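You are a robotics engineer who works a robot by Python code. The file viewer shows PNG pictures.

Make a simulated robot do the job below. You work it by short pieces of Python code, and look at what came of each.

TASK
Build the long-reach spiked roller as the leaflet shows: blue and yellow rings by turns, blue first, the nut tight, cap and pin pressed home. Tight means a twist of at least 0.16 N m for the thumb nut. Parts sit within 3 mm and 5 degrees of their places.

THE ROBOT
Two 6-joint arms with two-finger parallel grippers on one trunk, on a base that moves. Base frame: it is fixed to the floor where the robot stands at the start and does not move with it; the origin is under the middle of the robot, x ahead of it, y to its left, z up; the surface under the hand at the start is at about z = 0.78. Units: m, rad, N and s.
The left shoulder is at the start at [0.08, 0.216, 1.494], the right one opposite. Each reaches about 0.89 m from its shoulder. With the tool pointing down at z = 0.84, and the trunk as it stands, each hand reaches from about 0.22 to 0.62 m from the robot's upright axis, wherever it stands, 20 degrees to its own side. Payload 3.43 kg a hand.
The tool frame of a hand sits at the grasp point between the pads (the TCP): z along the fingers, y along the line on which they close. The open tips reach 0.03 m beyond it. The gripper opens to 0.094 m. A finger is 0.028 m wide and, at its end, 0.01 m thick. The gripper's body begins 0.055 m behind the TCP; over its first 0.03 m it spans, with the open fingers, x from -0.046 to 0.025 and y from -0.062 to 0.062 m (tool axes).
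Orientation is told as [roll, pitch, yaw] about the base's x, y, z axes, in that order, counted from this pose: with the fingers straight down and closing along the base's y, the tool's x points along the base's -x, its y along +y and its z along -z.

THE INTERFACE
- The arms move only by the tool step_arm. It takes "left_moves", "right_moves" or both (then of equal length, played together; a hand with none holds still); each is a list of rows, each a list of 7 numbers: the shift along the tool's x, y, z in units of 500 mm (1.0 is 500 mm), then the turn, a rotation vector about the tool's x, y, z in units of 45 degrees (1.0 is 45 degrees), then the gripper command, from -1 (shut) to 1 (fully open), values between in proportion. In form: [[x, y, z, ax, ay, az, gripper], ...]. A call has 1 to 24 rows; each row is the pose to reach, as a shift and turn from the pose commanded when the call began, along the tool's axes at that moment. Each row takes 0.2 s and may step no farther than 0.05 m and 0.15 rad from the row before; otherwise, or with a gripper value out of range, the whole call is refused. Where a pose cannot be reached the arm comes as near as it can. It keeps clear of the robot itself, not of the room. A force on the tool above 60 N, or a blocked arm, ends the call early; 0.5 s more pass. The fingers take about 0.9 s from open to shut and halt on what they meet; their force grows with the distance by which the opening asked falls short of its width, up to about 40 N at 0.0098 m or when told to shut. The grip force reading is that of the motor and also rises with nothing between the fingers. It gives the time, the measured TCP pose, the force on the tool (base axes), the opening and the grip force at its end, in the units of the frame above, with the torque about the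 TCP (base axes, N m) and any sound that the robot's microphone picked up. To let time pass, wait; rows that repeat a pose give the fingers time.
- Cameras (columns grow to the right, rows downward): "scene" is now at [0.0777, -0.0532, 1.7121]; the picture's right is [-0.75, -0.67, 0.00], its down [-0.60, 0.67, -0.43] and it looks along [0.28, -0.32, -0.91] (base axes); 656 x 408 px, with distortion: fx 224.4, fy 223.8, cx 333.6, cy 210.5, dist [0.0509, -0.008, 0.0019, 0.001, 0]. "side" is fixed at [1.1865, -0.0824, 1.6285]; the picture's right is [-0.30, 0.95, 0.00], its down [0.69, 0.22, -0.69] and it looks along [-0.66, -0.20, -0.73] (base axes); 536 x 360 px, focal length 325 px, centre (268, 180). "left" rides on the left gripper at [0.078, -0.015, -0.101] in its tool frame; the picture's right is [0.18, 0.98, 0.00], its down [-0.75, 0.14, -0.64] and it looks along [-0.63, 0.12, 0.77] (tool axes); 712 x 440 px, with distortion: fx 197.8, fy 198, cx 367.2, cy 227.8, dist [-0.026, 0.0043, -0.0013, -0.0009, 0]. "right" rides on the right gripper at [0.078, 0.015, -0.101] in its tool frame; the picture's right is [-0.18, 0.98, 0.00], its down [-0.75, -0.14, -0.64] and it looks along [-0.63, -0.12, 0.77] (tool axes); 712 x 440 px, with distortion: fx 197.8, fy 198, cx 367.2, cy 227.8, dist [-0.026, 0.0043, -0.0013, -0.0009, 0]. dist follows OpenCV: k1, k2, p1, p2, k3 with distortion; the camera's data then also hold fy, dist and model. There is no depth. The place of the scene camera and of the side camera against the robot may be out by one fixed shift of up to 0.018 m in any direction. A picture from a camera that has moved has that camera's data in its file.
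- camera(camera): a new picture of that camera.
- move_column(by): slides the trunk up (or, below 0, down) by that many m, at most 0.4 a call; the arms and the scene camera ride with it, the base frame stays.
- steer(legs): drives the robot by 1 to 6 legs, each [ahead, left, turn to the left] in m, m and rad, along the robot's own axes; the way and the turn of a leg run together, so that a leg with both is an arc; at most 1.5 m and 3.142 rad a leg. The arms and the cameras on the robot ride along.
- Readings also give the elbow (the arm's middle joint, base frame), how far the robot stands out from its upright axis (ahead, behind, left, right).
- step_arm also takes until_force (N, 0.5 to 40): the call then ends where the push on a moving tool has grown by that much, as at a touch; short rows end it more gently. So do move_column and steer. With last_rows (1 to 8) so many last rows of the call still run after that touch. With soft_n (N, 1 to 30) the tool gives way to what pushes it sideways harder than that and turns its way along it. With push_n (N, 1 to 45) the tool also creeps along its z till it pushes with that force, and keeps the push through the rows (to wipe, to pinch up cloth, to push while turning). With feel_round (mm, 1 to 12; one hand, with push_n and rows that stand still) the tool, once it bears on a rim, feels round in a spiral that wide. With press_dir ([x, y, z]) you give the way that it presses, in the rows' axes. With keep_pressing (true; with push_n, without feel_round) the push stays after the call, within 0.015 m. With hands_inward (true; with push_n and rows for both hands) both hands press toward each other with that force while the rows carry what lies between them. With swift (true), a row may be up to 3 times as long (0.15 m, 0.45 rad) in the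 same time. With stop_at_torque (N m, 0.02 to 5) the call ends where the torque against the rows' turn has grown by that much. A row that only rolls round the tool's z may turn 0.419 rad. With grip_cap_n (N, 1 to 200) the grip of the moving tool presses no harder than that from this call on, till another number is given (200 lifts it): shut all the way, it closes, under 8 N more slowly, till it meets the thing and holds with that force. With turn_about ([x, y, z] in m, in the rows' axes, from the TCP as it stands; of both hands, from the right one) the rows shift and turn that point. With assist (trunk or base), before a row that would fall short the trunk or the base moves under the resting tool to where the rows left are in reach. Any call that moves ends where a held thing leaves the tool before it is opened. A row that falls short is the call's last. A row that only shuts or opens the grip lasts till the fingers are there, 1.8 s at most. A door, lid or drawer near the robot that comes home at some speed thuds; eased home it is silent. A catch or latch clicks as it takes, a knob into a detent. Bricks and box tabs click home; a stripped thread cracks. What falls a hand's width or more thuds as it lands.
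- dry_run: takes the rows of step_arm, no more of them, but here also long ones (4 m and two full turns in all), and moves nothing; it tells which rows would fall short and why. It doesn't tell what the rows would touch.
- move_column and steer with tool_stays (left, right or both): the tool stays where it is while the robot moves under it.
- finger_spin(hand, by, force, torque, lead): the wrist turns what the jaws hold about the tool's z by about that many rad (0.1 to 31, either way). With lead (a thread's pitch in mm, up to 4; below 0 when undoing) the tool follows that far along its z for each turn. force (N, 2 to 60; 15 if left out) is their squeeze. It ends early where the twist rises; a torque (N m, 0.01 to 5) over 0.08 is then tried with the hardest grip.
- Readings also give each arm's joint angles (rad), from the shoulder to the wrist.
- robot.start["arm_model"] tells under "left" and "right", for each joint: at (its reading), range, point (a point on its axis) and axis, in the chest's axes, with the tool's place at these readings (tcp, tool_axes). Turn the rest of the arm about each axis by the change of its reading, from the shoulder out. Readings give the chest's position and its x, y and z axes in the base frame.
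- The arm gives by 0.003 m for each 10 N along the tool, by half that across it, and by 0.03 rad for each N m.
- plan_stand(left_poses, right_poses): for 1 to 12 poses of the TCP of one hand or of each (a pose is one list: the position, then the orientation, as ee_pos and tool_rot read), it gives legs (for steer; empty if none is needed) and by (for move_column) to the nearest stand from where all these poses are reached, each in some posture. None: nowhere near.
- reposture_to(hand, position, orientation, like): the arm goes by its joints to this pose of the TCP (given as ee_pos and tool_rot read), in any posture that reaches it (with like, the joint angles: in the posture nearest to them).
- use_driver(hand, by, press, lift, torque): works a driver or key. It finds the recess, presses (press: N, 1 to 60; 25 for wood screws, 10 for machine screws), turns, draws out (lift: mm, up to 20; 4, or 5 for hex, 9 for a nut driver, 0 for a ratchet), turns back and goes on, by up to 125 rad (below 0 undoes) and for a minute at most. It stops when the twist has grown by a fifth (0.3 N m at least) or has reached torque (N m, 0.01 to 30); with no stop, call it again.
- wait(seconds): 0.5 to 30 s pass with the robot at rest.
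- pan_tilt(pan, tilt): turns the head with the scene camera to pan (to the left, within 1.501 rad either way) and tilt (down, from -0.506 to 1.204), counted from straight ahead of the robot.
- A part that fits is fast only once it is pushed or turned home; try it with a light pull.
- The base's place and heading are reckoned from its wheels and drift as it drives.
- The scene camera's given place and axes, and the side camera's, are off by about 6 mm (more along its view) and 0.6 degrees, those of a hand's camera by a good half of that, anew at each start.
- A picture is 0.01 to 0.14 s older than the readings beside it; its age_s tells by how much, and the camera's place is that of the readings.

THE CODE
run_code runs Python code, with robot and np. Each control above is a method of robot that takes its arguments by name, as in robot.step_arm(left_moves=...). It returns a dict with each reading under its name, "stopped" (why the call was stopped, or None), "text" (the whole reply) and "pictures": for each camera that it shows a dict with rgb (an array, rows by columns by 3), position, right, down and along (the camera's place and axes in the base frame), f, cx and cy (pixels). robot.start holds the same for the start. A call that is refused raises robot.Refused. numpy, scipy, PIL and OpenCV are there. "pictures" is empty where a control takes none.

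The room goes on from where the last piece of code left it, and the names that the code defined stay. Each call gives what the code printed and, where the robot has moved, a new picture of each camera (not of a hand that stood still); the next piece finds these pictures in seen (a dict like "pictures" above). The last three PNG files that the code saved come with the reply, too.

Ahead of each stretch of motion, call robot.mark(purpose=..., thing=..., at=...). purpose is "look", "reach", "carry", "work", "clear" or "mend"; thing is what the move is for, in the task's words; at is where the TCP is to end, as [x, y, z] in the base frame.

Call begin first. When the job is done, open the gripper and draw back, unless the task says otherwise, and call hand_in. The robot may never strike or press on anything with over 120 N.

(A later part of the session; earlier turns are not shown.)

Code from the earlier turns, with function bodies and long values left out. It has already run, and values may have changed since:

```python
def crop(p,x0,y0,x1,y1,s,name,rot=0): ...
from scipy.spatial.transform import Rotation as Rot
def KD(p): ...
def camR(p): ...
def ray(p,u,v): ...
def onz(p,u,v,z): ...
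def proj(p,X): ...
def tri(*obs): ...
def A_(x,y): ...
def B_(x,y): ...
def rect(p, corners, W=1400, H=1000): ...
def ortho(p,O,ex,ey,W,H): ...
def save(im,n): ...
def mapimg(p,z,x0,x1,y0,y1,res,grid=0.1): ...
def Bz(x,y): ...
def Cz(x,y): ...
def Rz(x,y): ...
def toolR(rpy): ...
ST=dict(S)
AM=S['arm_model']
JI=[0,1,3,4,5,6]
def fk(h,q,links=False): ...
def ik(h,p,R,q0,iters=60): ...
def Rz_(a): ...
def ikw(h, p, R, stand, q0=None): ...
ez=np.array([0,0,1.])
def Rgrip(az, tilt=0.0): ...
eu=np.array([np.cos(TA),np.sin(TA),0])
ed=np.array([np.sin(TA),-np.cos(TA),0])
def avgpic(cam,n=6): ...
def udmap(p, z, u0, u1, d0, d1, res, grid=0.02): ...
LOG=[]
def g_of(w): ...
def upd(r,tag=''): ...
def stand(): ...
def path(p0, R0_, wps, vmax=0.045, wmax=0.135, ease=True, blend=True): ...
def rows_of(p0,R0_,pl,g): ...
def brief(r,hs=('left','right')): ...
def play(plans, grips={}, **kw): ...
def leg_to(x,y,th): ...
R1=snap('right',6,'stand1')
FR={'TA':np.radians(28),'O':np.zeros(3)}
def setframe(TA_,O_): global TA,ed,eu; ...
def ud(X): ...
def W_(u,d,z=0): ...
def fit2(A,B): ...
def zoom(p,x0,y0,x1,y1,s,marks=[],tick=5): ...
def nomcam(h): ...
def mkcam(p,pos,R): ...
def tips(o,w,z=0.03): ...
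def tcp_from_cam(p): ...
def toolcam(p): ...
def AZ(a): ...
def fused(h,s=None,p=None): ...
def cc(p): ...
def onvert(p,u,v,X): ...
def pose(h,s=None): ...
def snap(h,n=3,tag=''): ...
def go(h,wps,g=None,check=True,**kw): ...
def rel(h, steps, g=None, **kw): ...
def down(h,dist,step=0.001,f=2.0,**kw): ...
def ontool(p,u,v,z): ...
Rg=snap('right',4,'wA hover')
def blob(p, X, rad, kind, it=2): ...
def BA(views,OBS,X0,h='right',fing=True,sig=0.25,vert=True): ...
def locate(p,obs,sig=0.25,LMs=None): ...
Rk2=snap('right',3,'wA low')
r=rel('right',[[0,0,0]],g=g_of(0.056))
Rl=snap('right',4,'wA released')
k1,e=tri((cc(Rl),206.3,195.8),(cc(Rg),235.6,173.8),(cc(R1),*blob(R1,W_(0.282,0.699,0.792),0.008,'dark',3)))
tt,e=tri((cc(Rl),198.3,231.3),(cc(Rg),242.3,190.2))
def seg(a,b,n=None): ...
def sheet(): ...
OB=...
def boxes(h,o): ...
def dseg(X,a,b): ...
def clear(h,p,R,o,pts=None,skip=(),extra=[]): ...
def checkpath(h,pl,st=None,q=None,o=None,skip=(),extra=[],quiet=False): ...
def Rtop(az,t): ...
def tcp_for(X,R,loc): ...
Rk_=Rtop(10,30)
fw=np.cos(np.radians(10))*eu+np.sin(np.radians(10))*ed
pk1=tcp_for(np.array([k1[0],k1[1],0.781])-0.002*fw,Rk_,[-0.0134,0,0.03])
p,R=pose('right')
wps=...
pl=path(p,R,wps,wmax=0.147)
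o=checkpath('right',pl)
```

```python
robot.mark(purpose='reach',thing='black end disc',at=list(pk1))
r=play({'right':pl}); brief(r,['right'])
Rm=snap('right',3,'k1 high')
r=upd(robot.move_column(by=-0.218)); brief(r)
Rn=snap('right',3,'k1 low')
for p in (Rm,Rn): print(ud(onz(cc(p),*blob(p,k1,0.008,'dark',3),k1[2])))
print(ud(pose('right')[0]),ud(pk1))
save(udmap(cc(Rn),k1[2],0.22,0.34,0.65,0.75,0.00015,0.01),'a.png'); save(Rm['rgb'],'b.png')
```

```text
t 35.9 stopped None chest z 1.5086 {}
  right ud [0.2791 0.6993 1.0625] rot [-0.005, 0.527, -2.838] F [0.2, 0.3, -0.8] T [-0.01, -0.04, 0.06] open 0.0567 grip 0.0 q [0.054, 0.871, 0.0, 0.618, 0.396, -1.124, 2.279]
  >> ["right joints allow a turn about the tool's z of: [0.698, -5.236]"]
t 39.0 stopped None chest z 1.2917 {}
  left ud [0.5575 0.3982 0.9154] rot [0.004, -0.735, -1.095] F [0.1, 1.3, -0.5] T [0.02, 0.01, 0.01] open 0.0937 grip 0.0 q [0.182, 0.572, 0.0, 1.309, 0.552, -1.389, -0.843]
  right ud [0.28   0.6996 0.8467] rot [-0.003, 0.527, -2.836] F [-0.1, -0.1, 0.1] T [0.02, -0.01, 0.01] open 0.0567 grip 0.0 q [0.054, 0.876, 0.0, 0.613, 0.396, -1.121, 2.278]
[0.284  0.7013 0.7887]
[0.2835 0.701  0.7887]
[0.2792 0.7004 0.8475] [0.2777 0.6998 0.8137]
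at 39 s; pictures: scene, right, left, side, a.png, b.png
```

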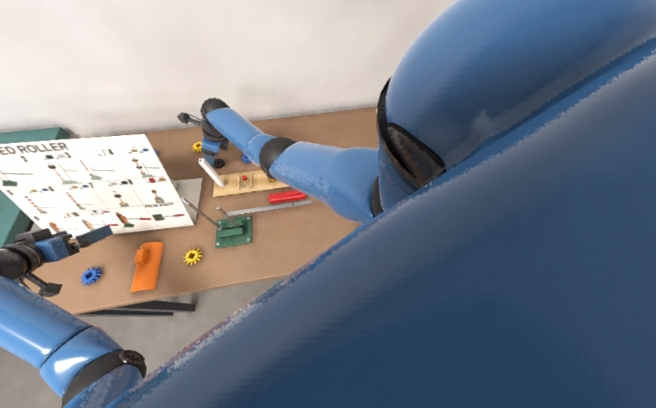

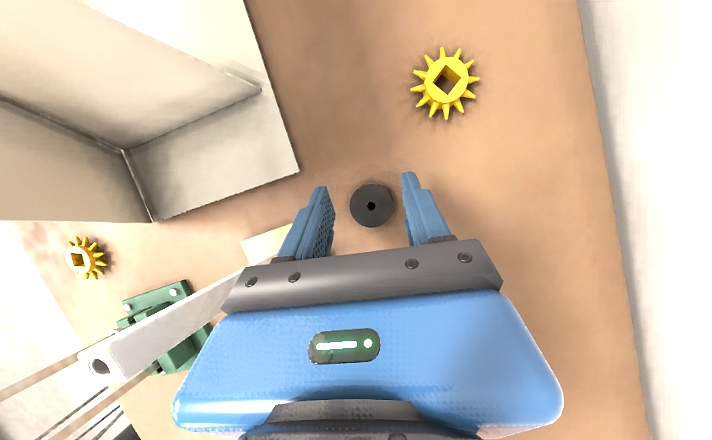

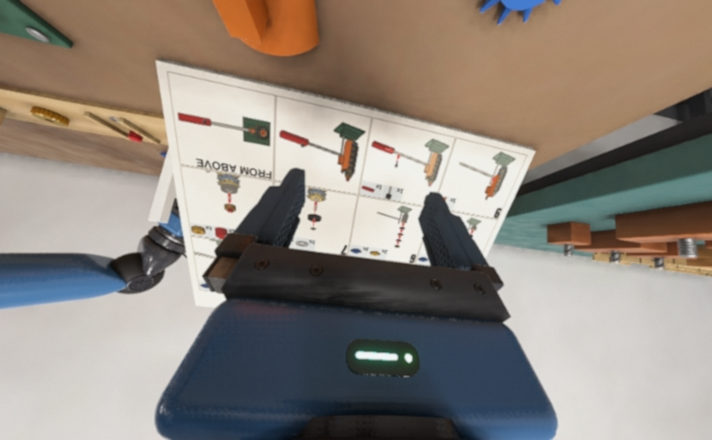

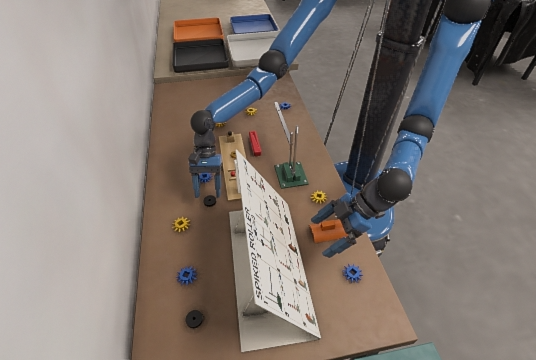

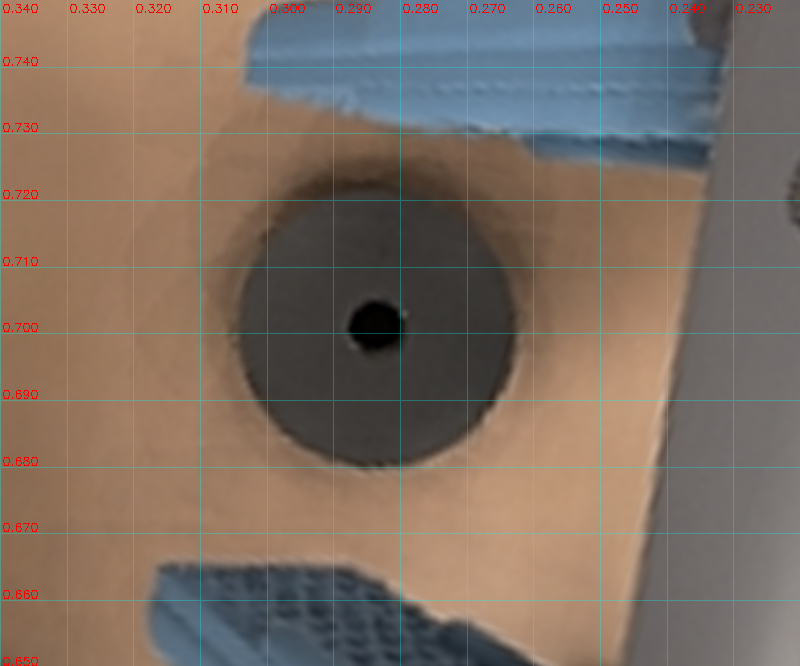

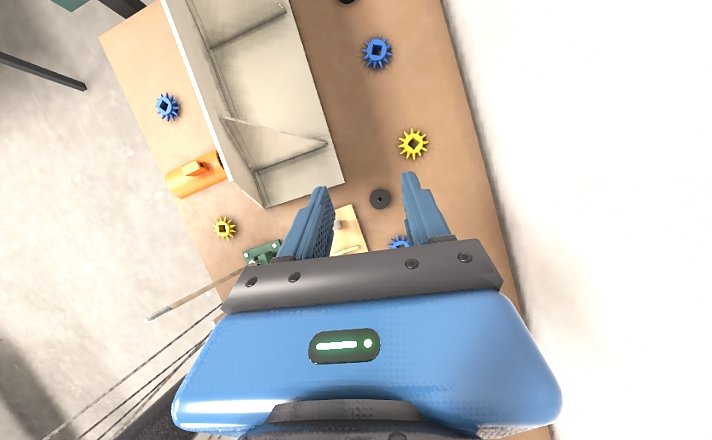

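```python
pk1=tcp_for(W_(0.2835,0.701,0.781)-0.002*fw,Rk_,[-0.0134,0,0.03])
def approach(h,pt,R,slow=0.004,beyond=0.003,f=2.0,g=None,step=0.001,**kw):
    # free descent to `slow` above the target, then feel on down
    p0,R0_=pose(h); pl=path(p0,R0_,[(pt+[0,0,slow],R)],vmax=0.018)
    r=play({h:pl},{} if g is None else {h:g})
    if r['stopped']: return r
    return down(h,slow+beyond,step,f,**kw)
r=approach('right',pk1,Rk_,0.004,0.004); brief(r,['right']); print(ud(pose('right')[0]),ud(pk1))
r=rel('right',[[0,0,0.0004]],g=-1); brief(r,['right'])
Ro=snap('right',3,'k1 grip'); print(ud(pose('right')[0]))
save(zoom(Ro,310,150,430,250,10),'a.png')
Lx=snap('left',6,'leaf low'); save(np.rot90(zoom(Lx,170,95,530,215,4,tick=1000),2),'b.png')
```

```text
t 40.9 stopped stopped in row 2 (right hand): the force on the tool changed by as much as was asked; the commanded pose now lies on the row's line, as far along as the tool got chest z 1.2916 {}
  right ud [0.2777 0.7018 0.8227] rot [0.019, 0.527, -2.829] F [1.2, -0.7, 2.6] T [-0.04, -0.03, 0.01] open 0.0565 grip 0.2 q [0.052, 0.911, 0.0, 0.463, 0.408, -1.002, 2.225]
  >> ["right joints allow a turn about the tool's z of: [0.698, -5.236]", "stopped in row 2 (right hand): the force on the tool changed by as much as was asked; the commanded pose now lies on the row's line, as far along as the tool got"]
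[0.2778 0.7017 0.8229] [0.2782 0.7001 0.8137]
t 42.1 stopped None chest z 1.2913 {}
  right ud [0.2759 0.6997 0.8227] rot [0.004, 0.524, -2.834] F [-1.8, -1.5, 6.9] T [0.04, 0.04, -0.02] open 0.0002 grip 31.2 q [0.054, 0.927, 0.0, 0.431, 0.415, -1.0, 2.222]
  >> ["right joints allow a turn about the tool's z of: [0.698, -5.236]"]
[0.2762 0.7002 0.8229]
at 42 s; pictures: scene, right, side, a.png, b.png
```

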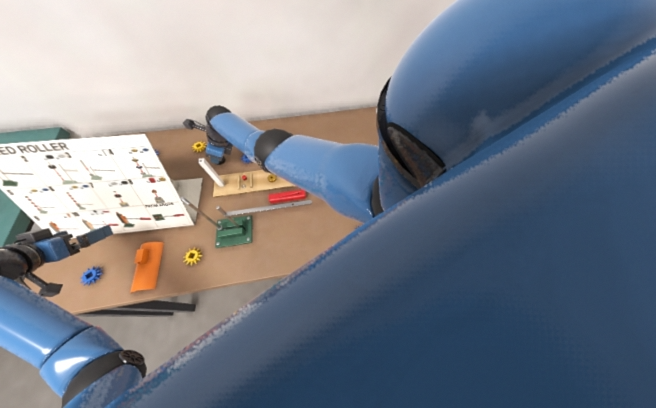

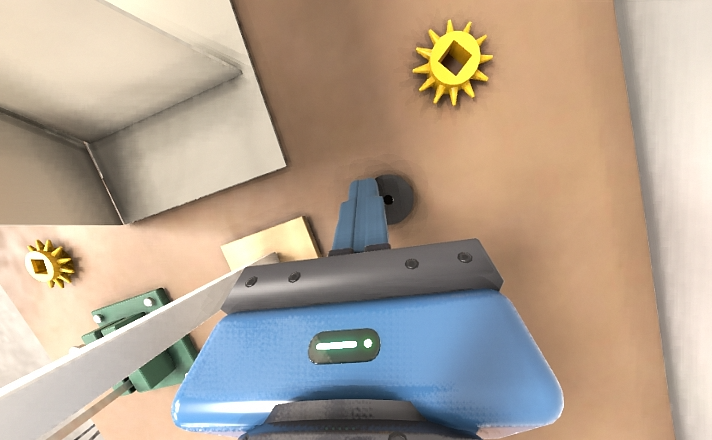

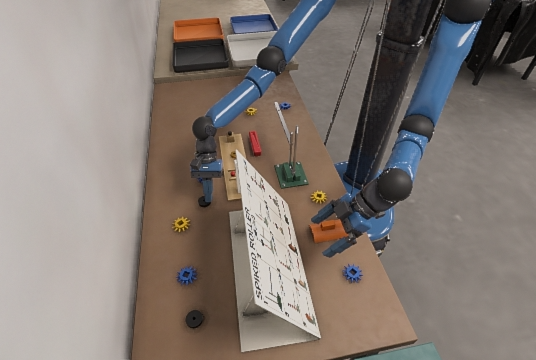

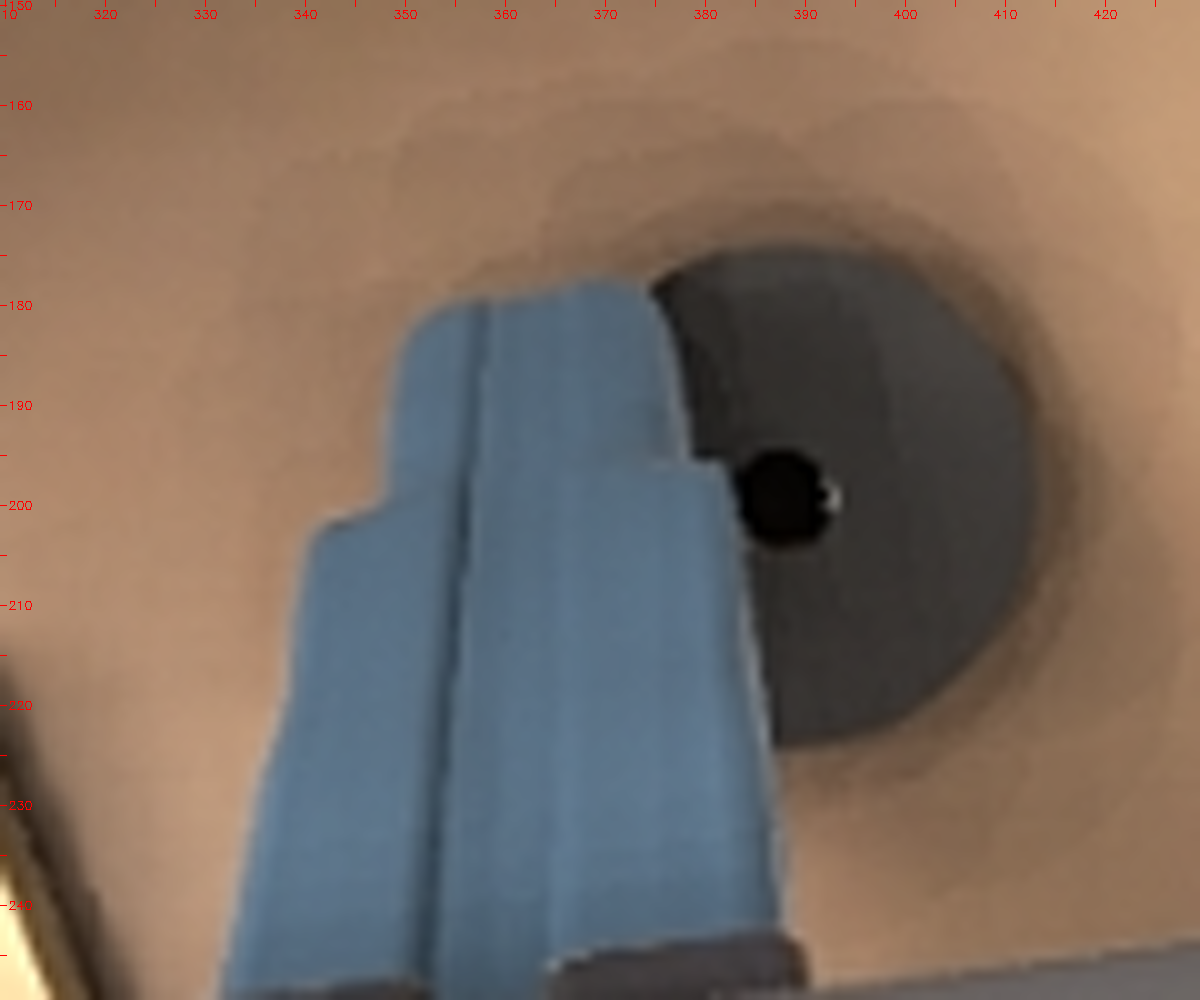

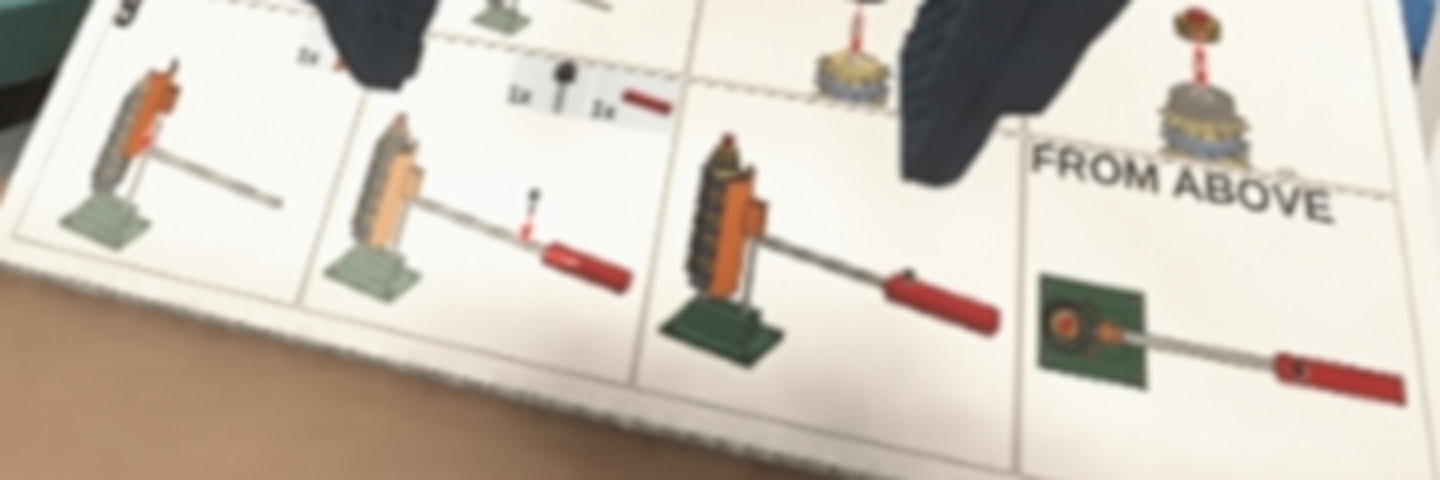

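```python
for tag,s in LOG[-4:]:
    print(tag,s['time'],s['stopped'],ud(s['right_ee_pos']),s['right_tool_rot'],s['right_wrist_force'],s['right_torque'],s['right_opening'],s['right_joint angles'],ud(s['right_elbow']))
print(ud(onz(cc(Ro),388,199,0.789)))
print(clear('right',*pose('right'),0.0,ikw('right',*pose('right'),stand(),np.array(ST['right_joint angles']))[2]))
s2=avgpic('scene',6); d2=avgpic('side',6)
save(np.hstack([zoom(s2,170,90,290,210,6),zoom(d2,160,110,280,230,6)]),'a.png')
tp=proj(cc(Ro),[W_(0.2635,0.597,z) for z in np.linspace(0.79,0.927,8)])
save(zoom(Ro,0,180,360,440,4,[(tp,(255,0,0),3)],tick=20),'b.png')
```

```text
39.0 None [0.28   0.6996 0.8467] [-0.003, 0.527, -2.836] [-0.1, -0.1, 0.1] [0.02, -0.01, 0.01] 0.0567 [0.054, 0.876, 0.0, 0.613, 0.396, -1.121, 2.278] [-0.0095  0.4322  1.0872]
play 40.0 None [0.2773 0.7008 0.8219] [0.015, 0.53, -2.828] [-2.7, 2.0, 9.7] [-0.22, -0.03, -0.05] 0.0564 [0.054, 0.92, 0.0, 0.44, 0.417, -0.991, 2.215] [-0.0069  0.4369  1.1011]
rel 40.9 stopped in row 2 (right hand): the force on the tool changed by as much as was asked; the commanded pose now lies on the row's line, as far along as the tool got [0.2777 0.7018 0.8227] [0.019, 0.527, -2.829] [1.2, -0.7, 2.6] [-0.04, -0.03, 0.01] 0.0565 [0.052, 0.911, 0.0, 0.463, 0.408, -1.002, 2.225] [-0.002   0.4376  1.0958]
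rel 42.1 None [0.2759 0.6997 0.8227] [0.004, 0.524, -2.834] [-1.8, -1.5, 6.9] [0.04, 0.04, -0.02] 0.0002 [0.054, 0.927, 0.0, 0.431, 0.415, -1.0, 2.222] [-0.0039  0.4416  1.1028]
[0.2818 0.7186 0.789 ]
{'leaflet': (np.float64(0.12541776040437463), 'cam'), 'axle': (np.float64(0.17139055846385343), 'forearm'), 'post': (np.float64(0.1583732593265169), 'forearm'), 'bar': (np.float64(0.1343733271989671), 'upper'), 'tube': (np.float64(0.025903499006499103), 'body'), 'pin': (np.float64(0.17818232562941347), 'forearm'), 'cap': (np.float64(0.07383582595303356), 'block'), 'guard': (np.float64(0.29263744795018454), 'body'), 'handle': (np.float64(0.18778057601431625), 'blue'), 'table': (np.float64(0.06618940944118468), 'body')}
at 42 s; pictures: a.png, b.png
```

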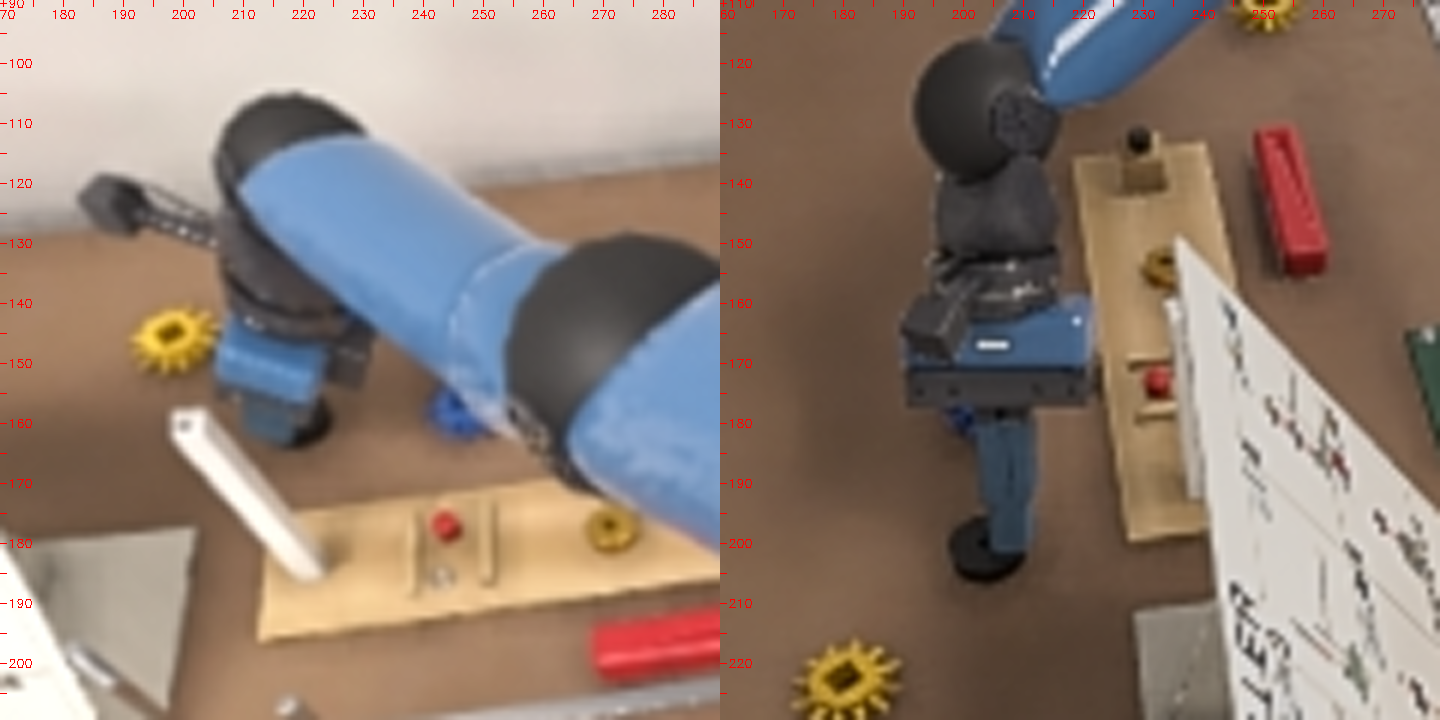

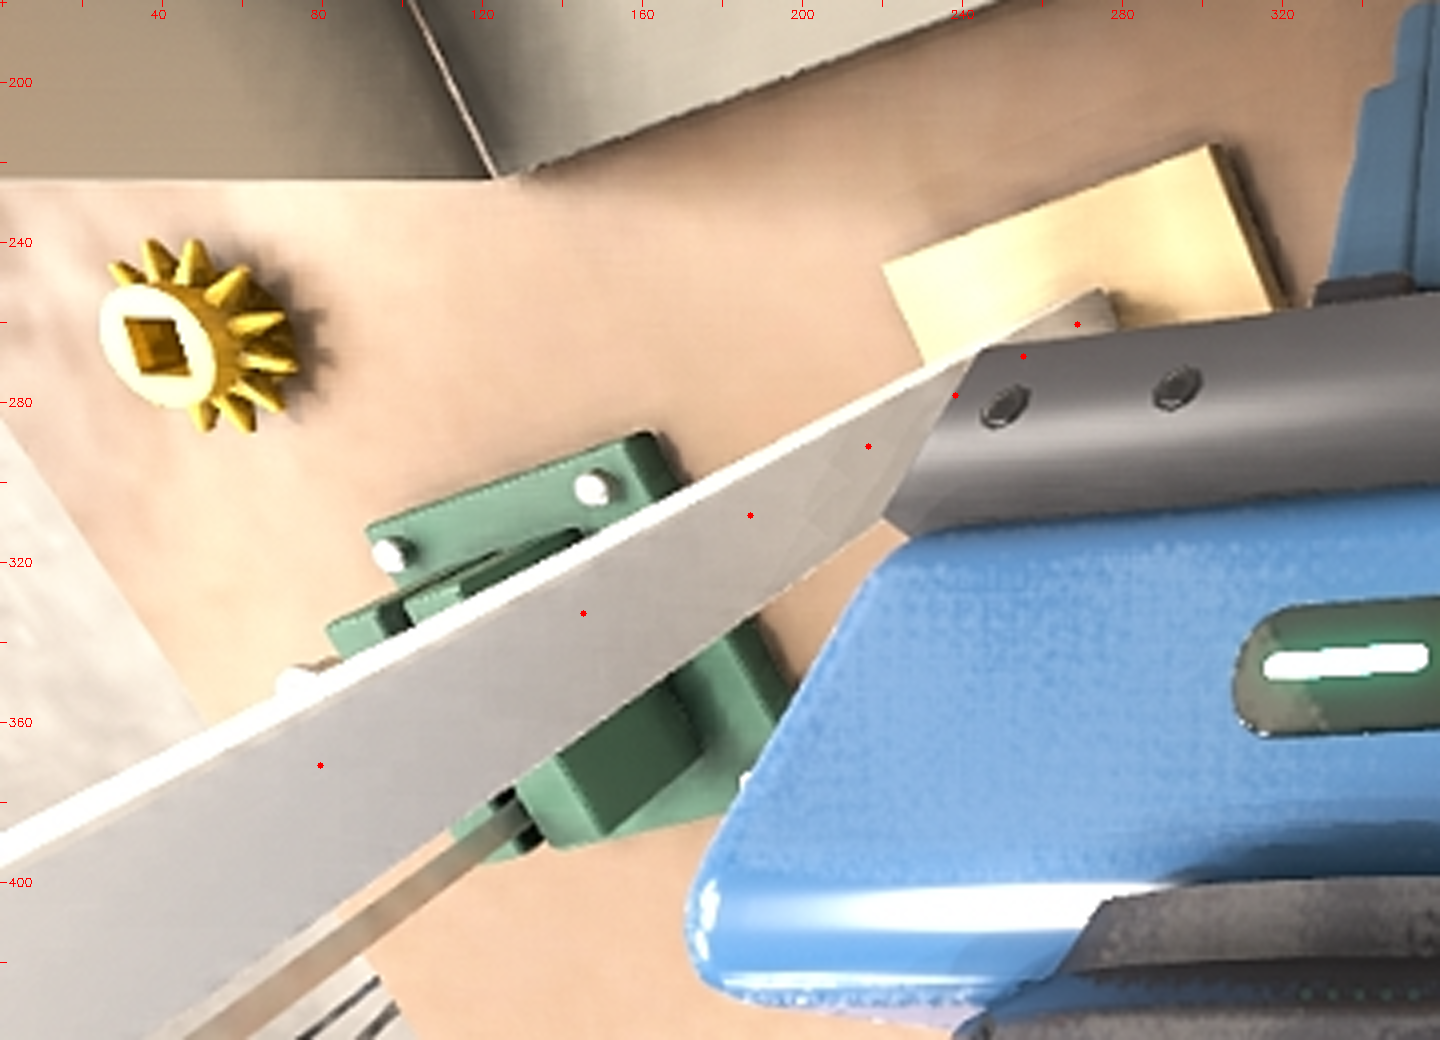

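```python
k1=onz(cc(Ro),388,199.2,0.7887)
pk1=tcp_for(np.array([k1[0],k1[1],0.781])-0.002*fw,Rk_,[-0.0134,0,0.03])
robot.mark(purpose='mend',thing='black end disc',at=list(pk1))
p,R=pose('right')
pl=path(p,R,[(p+[0,0,0.010],Rk_),(pk1+[0,0,0.026],Rk_)],vmax=0.008); checkpath('right',pl,o=0.07)
r=play({'right':pl},{'right':[-1]+[g_of(0.07)]*(len(pl)-1)}); brief(r,['right'])
Rp=snap('right',3,'k1 again'); k1=onz(cc(Rp),*blob(Rp,k1,0.008,'dark',3),0.7887); print(ud(k1),ud(pose('right')[0]),ud(pk1))
save(zoom(Rp,290,140,450,260,8),'a.png')
```

```text
right rows 6 err 0.0058 dq 0.22 margin [1.79 1.09 0.14 2.41 0.95 0.75] end q [ 0.07  1.07  0.    0.19  0.45 -0.92  2.15] 
   near: {'tube': (0.026, 'body')}
t 43.7 stopped None chest z 1.2904 {}
  right ud [0.2766 0.7138 0.8375] rot [0.001, 0.52, -2.838] F [0.4, 0.3, 0.0] T [0.02, 0.01, -0.01] open 0.0693 grip 0.0 q [0.068, 1.077, 0.0, 0.169, 0.454, -0.909, 2.152]
  >> ["right joints allow a turn about the tool's z of: [0.873, -5.061]"]
[0.2816 0.7177 0.7887] [0.2764 0.7144 0.8373] [0.2763 0.7177 0.8137]
at 44 s; pictures: scene, right, side, a.png
```

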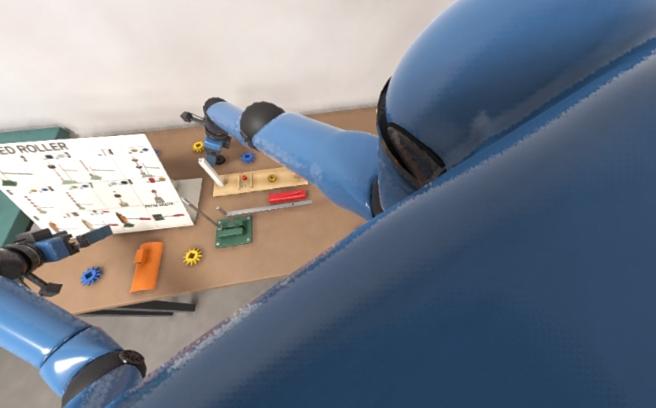

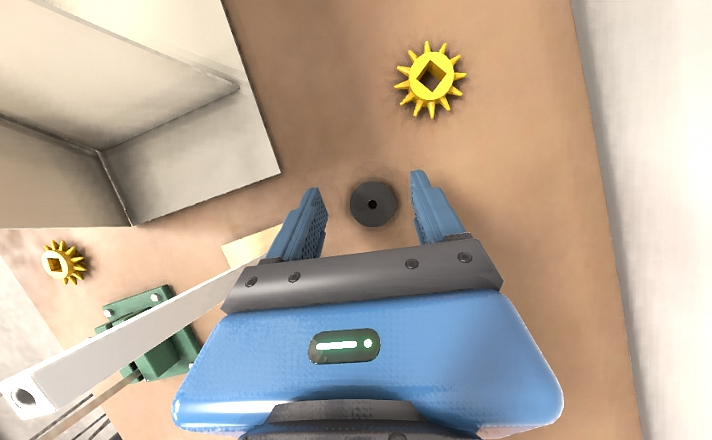

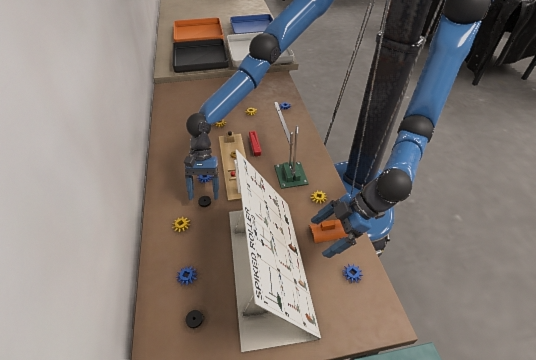

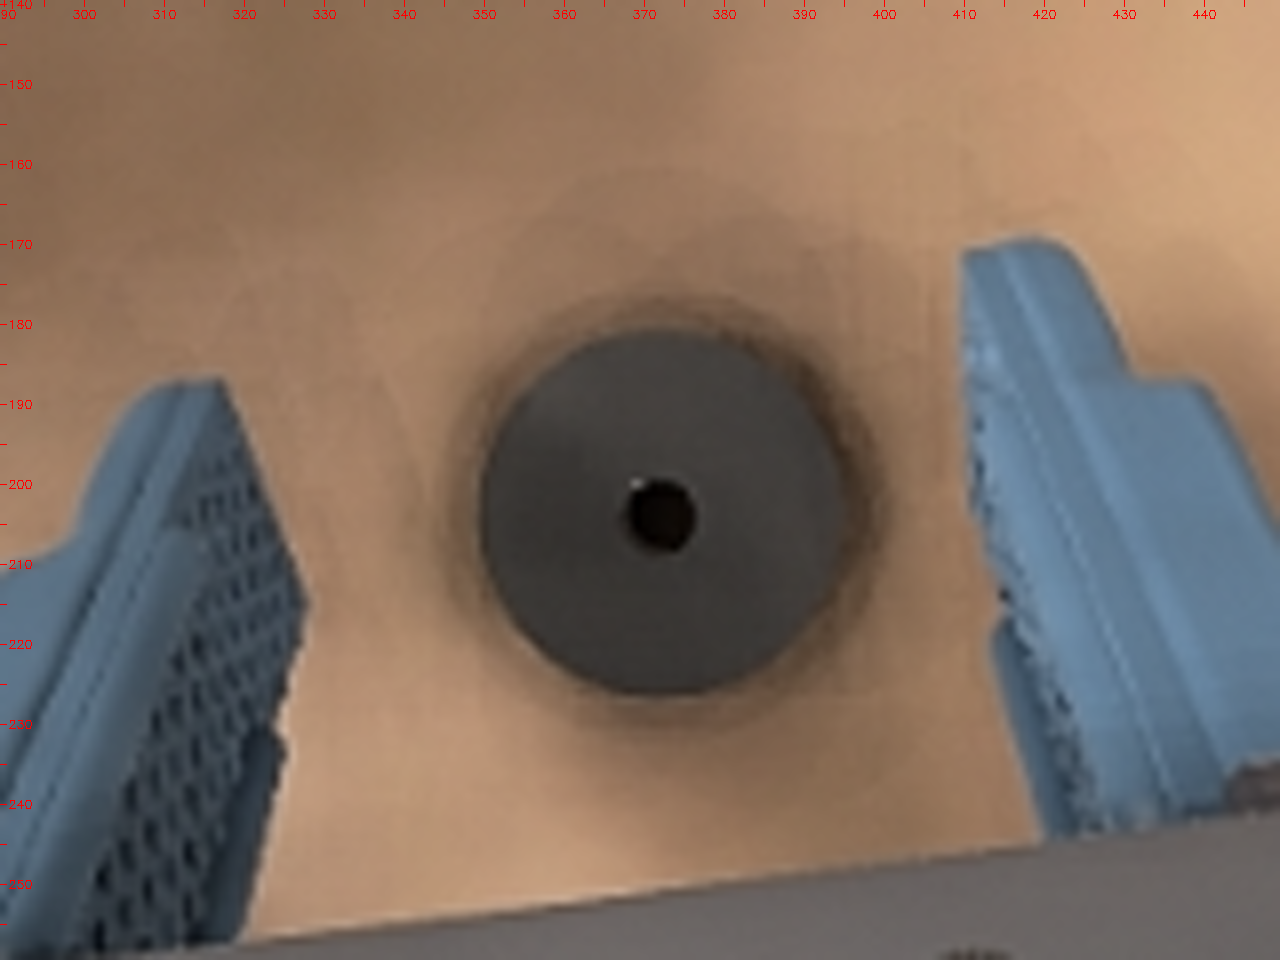

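```python
r=upd(robot.move_column(by=-0.0238,until_force=3)); brief(r,['right']); print(ud(pose('right')[0]))
if pose('right')[0][2]<0.8165:
    r=rel('right',[[0,0,0]],g=-1); brief(r,['right'])
Rq=snap('right',3,'k1 grip'); print(ud(pose('right')[0]))
save(zoom(Rq,310,150,430,250,10),'a.png')
```

```text
t 46.2 stopped None chest z 1.2664 {}
  right ud [0.2775 0.7135 0.8135] rot [0.001, 0.517, -2.838] F [0.6, 0.8, -0.3] T [-0.02, 0.01, -0.02] open 0.0693 grip 0.1 q [0.068, 1.089, 0.0, 0.148, 0.456, -0.901, 2.147]
[0.2772 0.7139 0.8137]
t 47.5 stopped None chest z 1.2654 {}
  right ud [0.2769 0.7153 0.816 ] rot [0.002, 0.522, -2.839] F [0.0, 0.2, 3.1] T [0.02, -0.02, 0.01] open 0.0381 grip 40.1 q [0.068, 1.101, 0.0, 0.126, 0.461, -0.888, 2.142]
  >> ["right joints allow a turn about the tool's z of: [0.873, -5.061]"]
[0.2768 0.7147 0.8156]
at 47 s; pictures: scene, right, left, side, a.png
```

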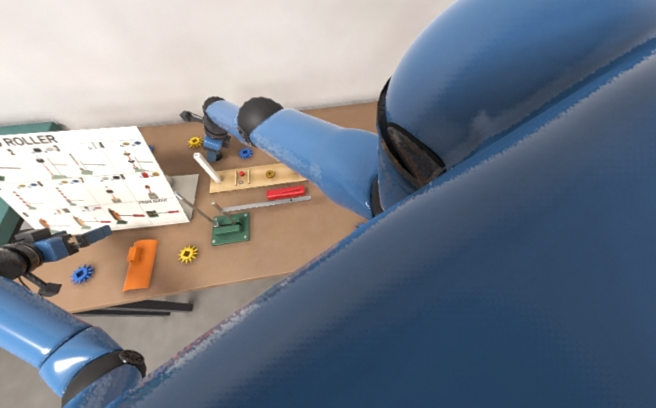

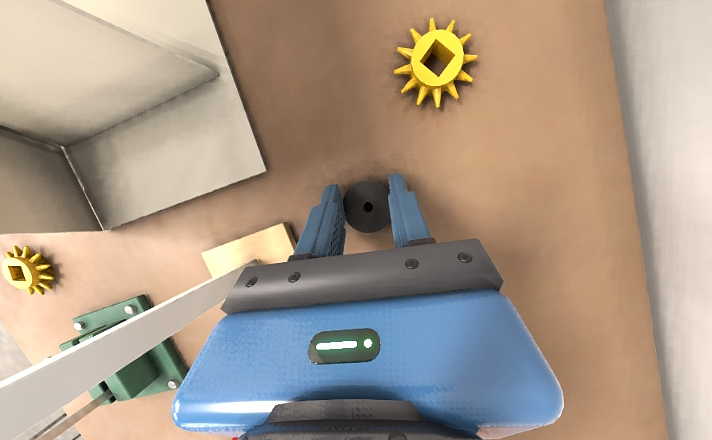

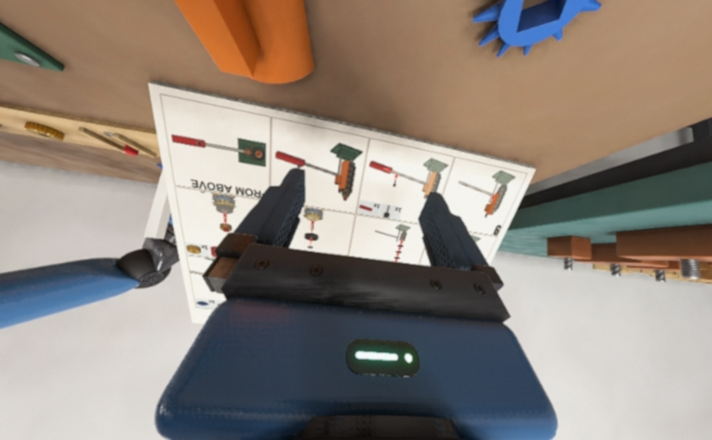

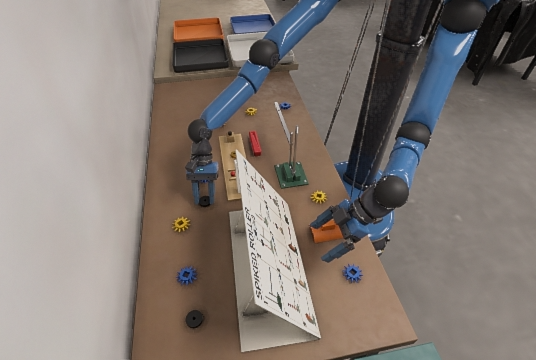

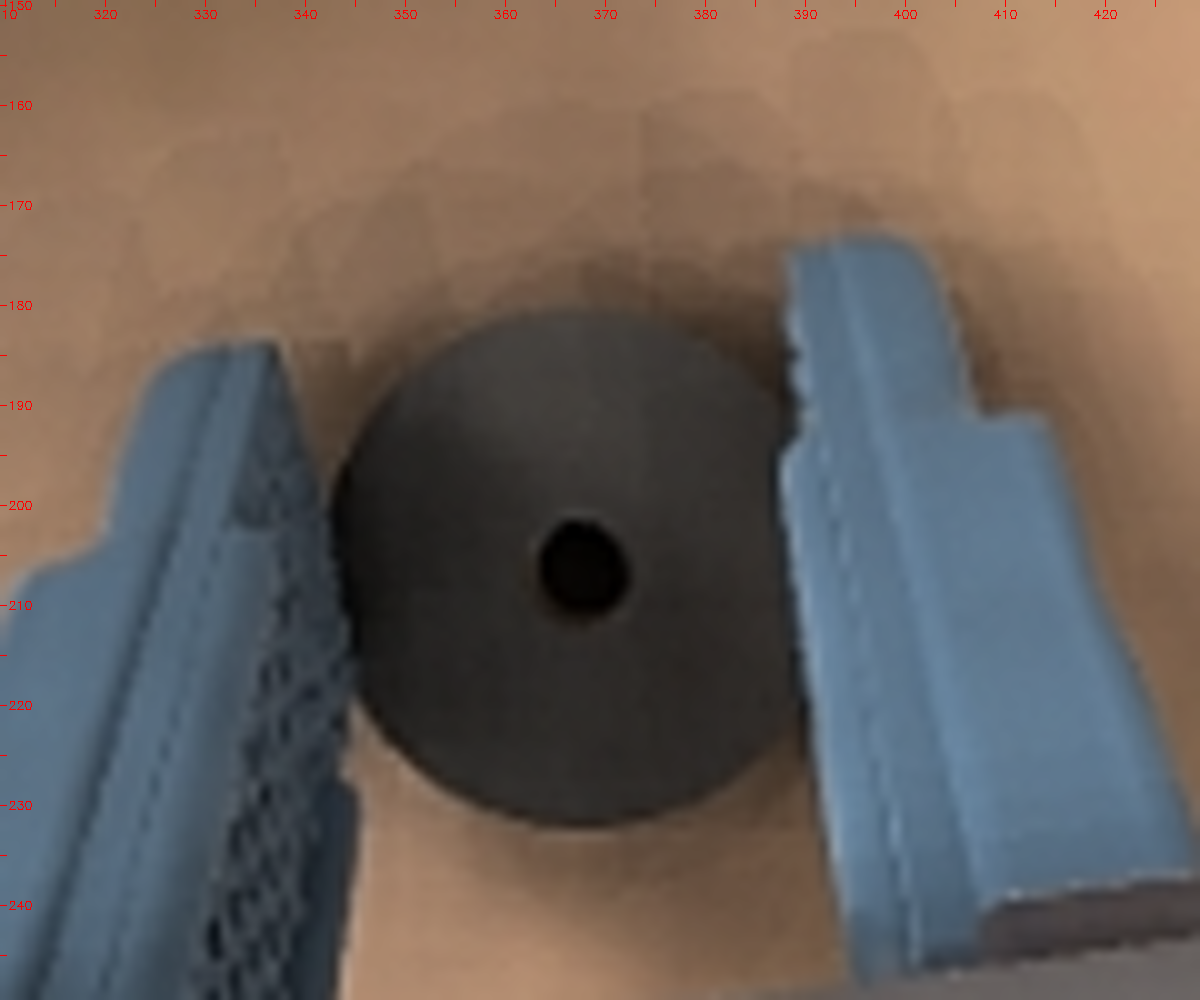

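```python
def intool(p,X):
    P_,R_=p.get('pose') or fused(p['hand'],p['st'],p); return R_.T@(np.array(X)-P_)
dtop=intool(Rq,onz(cc(Rq),367.5,206.3,0.7887)); print('disc top centre in tool',dtop)
TIP=np.array([0.2418,0.4074,1.020])
robot.mark(purpose='carry',thing='black end disc',at=list(tcp_for(W_(TIP[0],TIP[1],0.925),Rk_,dtop)))
r=upd(robot.move_column(by=0.17)); brief(r,['right'])
Rr1=snap('right',3,'k1 lifted')
ph=tcp_for(W_(TIP[0],TIP[1],TIP[2]+0.009+0.014),Rk_,dtop)
pl=path(*pose('right'),[(W_(0.255,0.62,1.05),Rk_),(W_(0.24,0.47,1.082),Rk_),(ph,Rk_)]); o=checkpath('right',pl)
checkpath('right',[(ph-[0,0,z],Rk_) for z in (0.04,0.08,0.1,0.11,0.12)],q=o[-1][0],skip=('axle',))
checkpath('right',[(ph-[0,0,z],Rk_) for z in (0.12,)],q=o[-1][0])
assert max(x[1] for x in o)<0.005 and ST['right_opening']>0.03
r=play({'right':pl}); brief(r,['right'])
Rs=snap('right',4,'k1 hover'); print(ud(pose('right')[0]),ud(ph))
save(np.hstack([zoom(Rr1,335,170,400,245,10),zoom(Rs,335,170,400,245,10)]),'a.png')
```

```text
disc top centre in tool [-0.0085  0.      0.0261]
t 50.0 stopped None chest z 1.4362 {}
  right ud [0.2777 0.715  0.9825] rot [0.002, 0.52, -2.839] F [1.0, -0.7, 0.6] T [0.02, -0.01, 0.01] open 0.0381 grip 39.9 q [0.068, 1.087, 0.0, 0.148, 0.457, -0.897, 2.147]
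right rows 9 err 0.1939 dq 5.15 margin [1.54 1.34 0.54 2.49 0.27 0.  ] end q [-0.33  0.19  0.    2.02  0.19 -1.72 -3.  ] 
   near: {'axle': (0.018, 'tip')}
right rows 5 err 0.1023 dq 0.12 margin [1.54 1.23 0.61 2.67 0.41 0.  ] end q [-0.33  0.08  0.    1.77  0.19 -1.35 -3.  ] 
   near: {'post': (0.02, 'finger'), 'bar': (0.038, 'finger')}
right rows 1 err 0.1023 dq 0.36 margin [1.54 1.23 0.8  2.67 0.65 0.  ] end q [-0.33  0.08  0.    1.77  0.19 -1.35 -3.  ] 
   near: {'axle': (0.008, 'body'), 'post': (0.02, 'finger'), 'bar': (0.038, 'finger')}
Traceback (most recent call last):
  File "code39", line 13, in <module>
    assert max(x[1] for x in o)<0.005 and ST['right_opening']>0.03
           ^^^^^^^^^^^^^^^^^^^^^^^^^^^^^^^^^^^^^^^^^^^^^^^^^^^^^^^
AssertionError
at 50 s; pictures: scene, right, left, side
```

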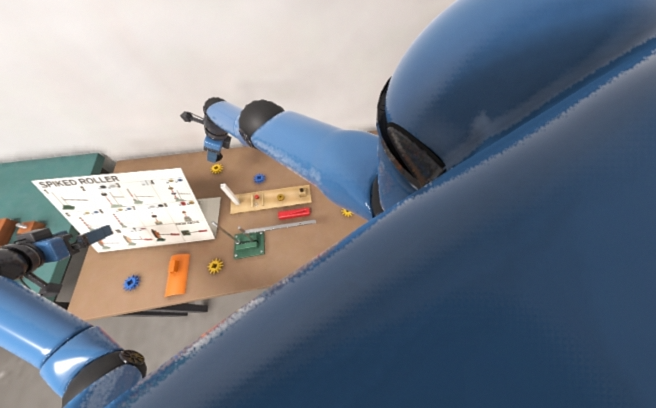

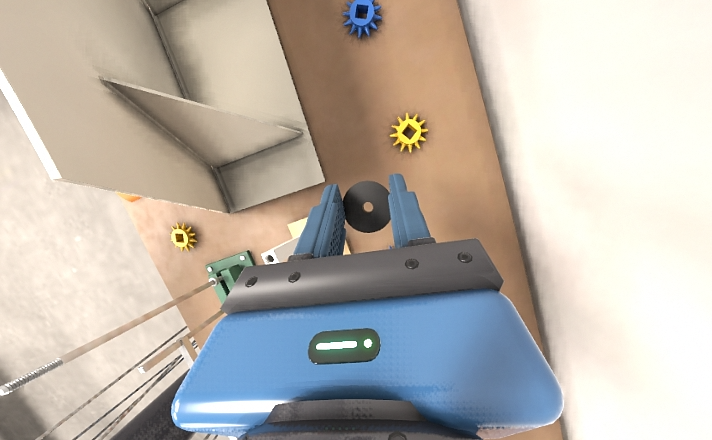

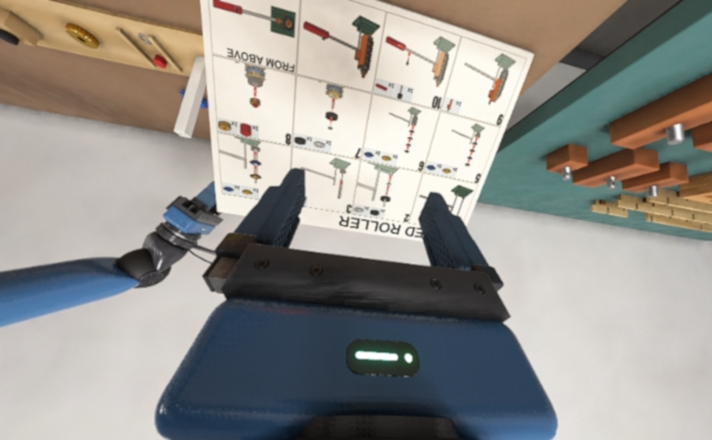

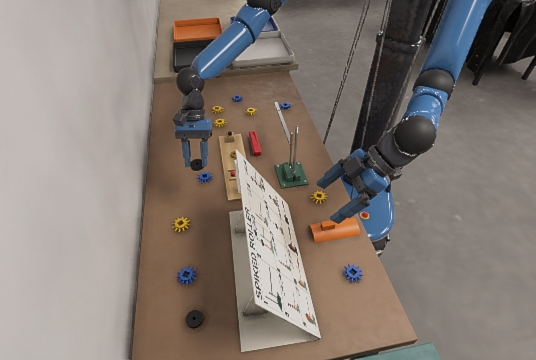

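```python
def ik(h,p,R,q0,iters=80):
    q=np.array(q0,float); rg=np.array(AM[h]['range']).copy(); rg[3,0]=0.2
    if q[3]<0.5: dd=0.5-q[3]; q[3]+=dd; q[1]-=dd*0.5; q[5]-=dd*0.5
    for it in range(iters):
        P_,Rt,pts,axs=fk(h,q,True)
        e=np.r_[p-P_,0.2*Rot.from_matrix(R@Rt.T).as_rotvec()]
        if np.linalg.norm(e)<2e-5: break
        J=np.array([np.r_[np.cross(axs[i],P_-pts[i]),0.2*axs[i]] for i in JI]).T
        dq=J.T@np.linalg.solve(J@J.T+(2e-5+0.05*e@e)*np.eye(6),e)
        dq*=min(1,0.15/np.abs(dq).max())
        q[JI]+=dq; q=np.clip(q,rg[:,0],rg[:,1])
    return q,np.linalg.norm(e)
pl=path(*pose('right'),[(W_(0.255,0.62,1.05),Rk_),(W_(0.24,0.47,1.082),Rk_),(ph,Rk_)]); o=checkpath('right',pl)
checkpath('right',[(ph-[0,0,z],Rk_) for z in (0.04,0.08,0.1,0.11,0.12)],q=o[-1][0])
assert max(x[1] for x in o)<0.005 and ST['right_opening']>0.03
r=play({'right':pl}); brief(r,['right'])
Rs=snap('right',4,'k1 hover'); print(ud(pose('right')[0]),ud(ph))
save(np.hstack([zoom(Rr1,335,170,400,245,10),zoom(Rs,335,170,400,245,10)]),'a.png')
```

```text
right rows 9 err 0.0000 dq 0.58 margin [1.54 1.34 0.54 2.48 0.27 0.16] end q [-0.33  0.19  0.    2.02  0.19 -1.72  2.84] 
   near: {'axle': (0.018, 'tip')}
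right rows 5 err 0.0000 dq 0.12 margin [1.54 1.23 0.61 2.67 0.41 0.19] end q [-0.33  0.08  0.    1.77  0.19 -1.35  2.77] 
   near: {'axle': (0.008, 'body'), 'post': (0.02, 'finger'), 'bar': (0.038, 'finger')}
t 52.7 stopped None chest z 1.4361 {}
  right ud [0.2359 0.4053 1.0696] rot [-0.003, 0.522, -2.834] F [0.1, -0.5, 0.2] T [0.04, 0.03, 0.0] open 0.0381 grip 39.5 q [-0.325, 0.192, 0.0, 2.023, 0.19, -1.723, 2.838]
  >> ["right joints allow a turn about the tool's z of: [0.175, -5.76]"]
[0.2358 0.4061 1.0706] [0.2362 0.4064 1.0699]
at 53 s; pictures: scene, right, side, a.png
```

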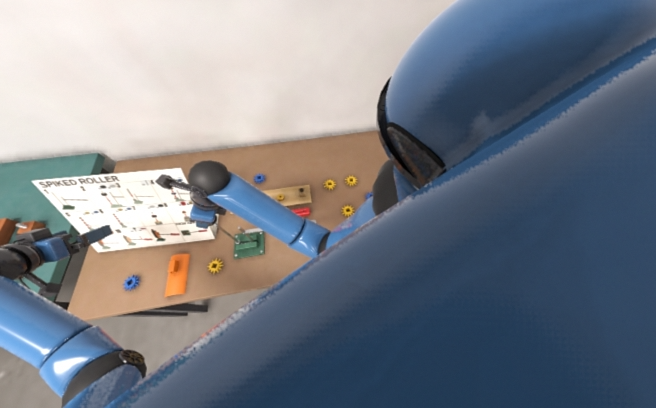

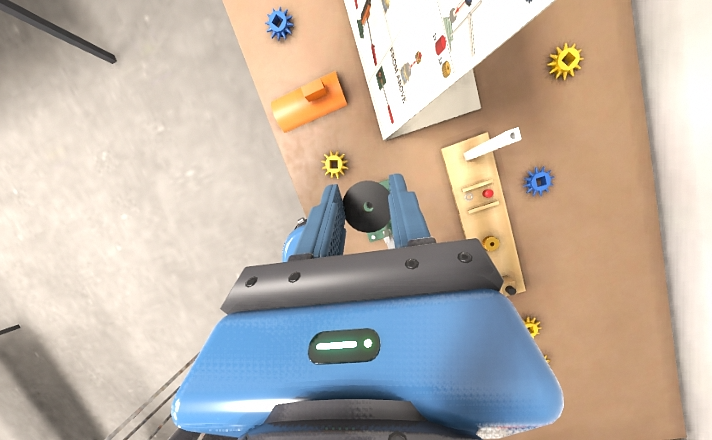

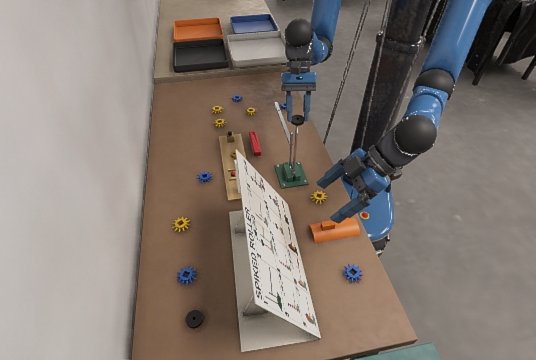

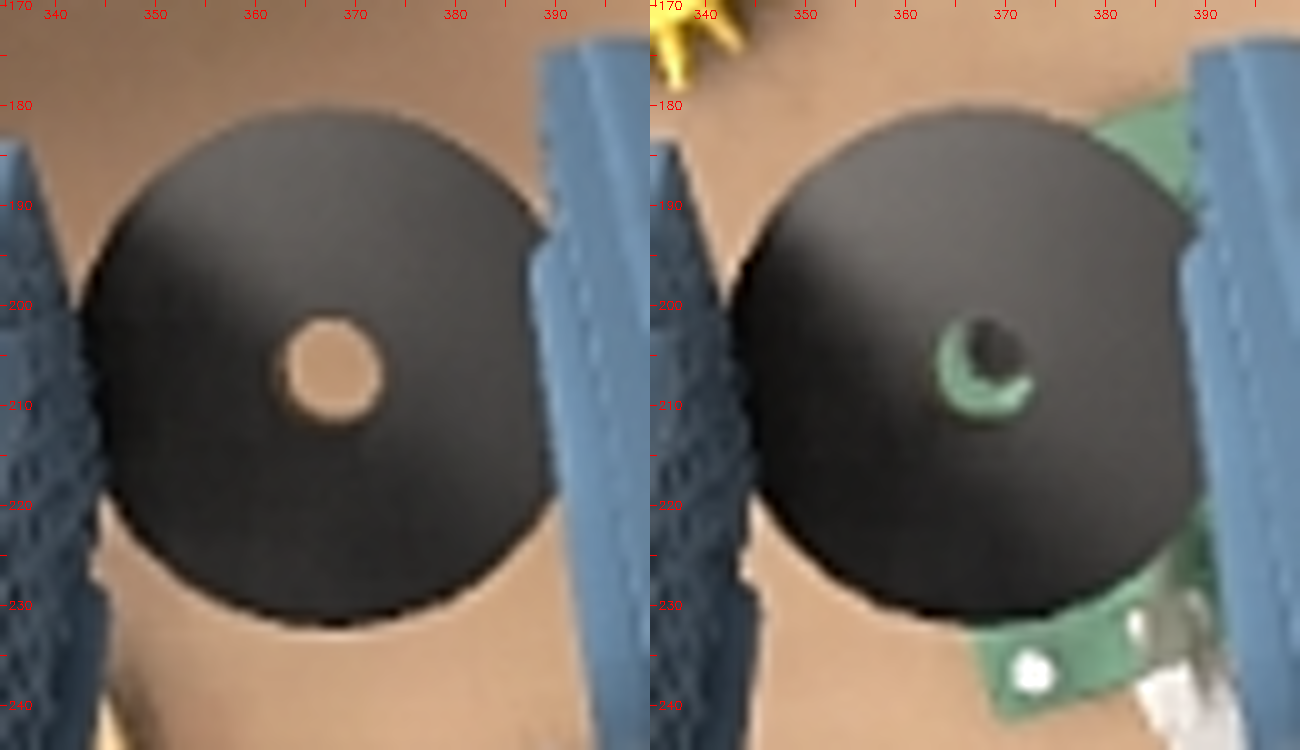

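```python
c=cc(Rs); P_,R_=pose('right'); zb=(P_+R_@dtop)[2]-0.009
hb=onz(c,368.3,206.1,zb); tp=onz(c,370.2,203.6,1.020); print(ud(hb),ud(tp))
sh_=tp-hb; dz=sh_[2]+0.003; sh_[2]=0
r=rel('right',[list(sh_+[0,0,dz*0.5]),list(sh_+[0,0,dz*0.85]),list(sh_+[0,0,dz])]); brief(r,['right'])
Rt=snap('right',4,'k1 near'); print(ud(pose('right')[0]))
save(zoom(Rt,355,193,381,219,30),'a.png')
```

```text
[0.241  0.4067 1.0347] [0.242  0.4075 1.02  ]
t 53.5 stopped None chest z 1.4361 {}
  right ud [0.2362 0.4085 1.059 ] rot [-0.003, 0.522, -2.834] F [0.6, -0.2, 0.3] T [0.03, 0.01, 0.02] open 0.0381 grip 40.0 q [-0.323, 0.18, 0.0, 1.998, 0.19, -1.686, 2.829]
  >> ["right joints allow a turn about the tool's z of: [0.175, -5.76]"]
[0.2363 0.4082 1.0591]
at 54 s; pictures: scene, right, side, a.png
```

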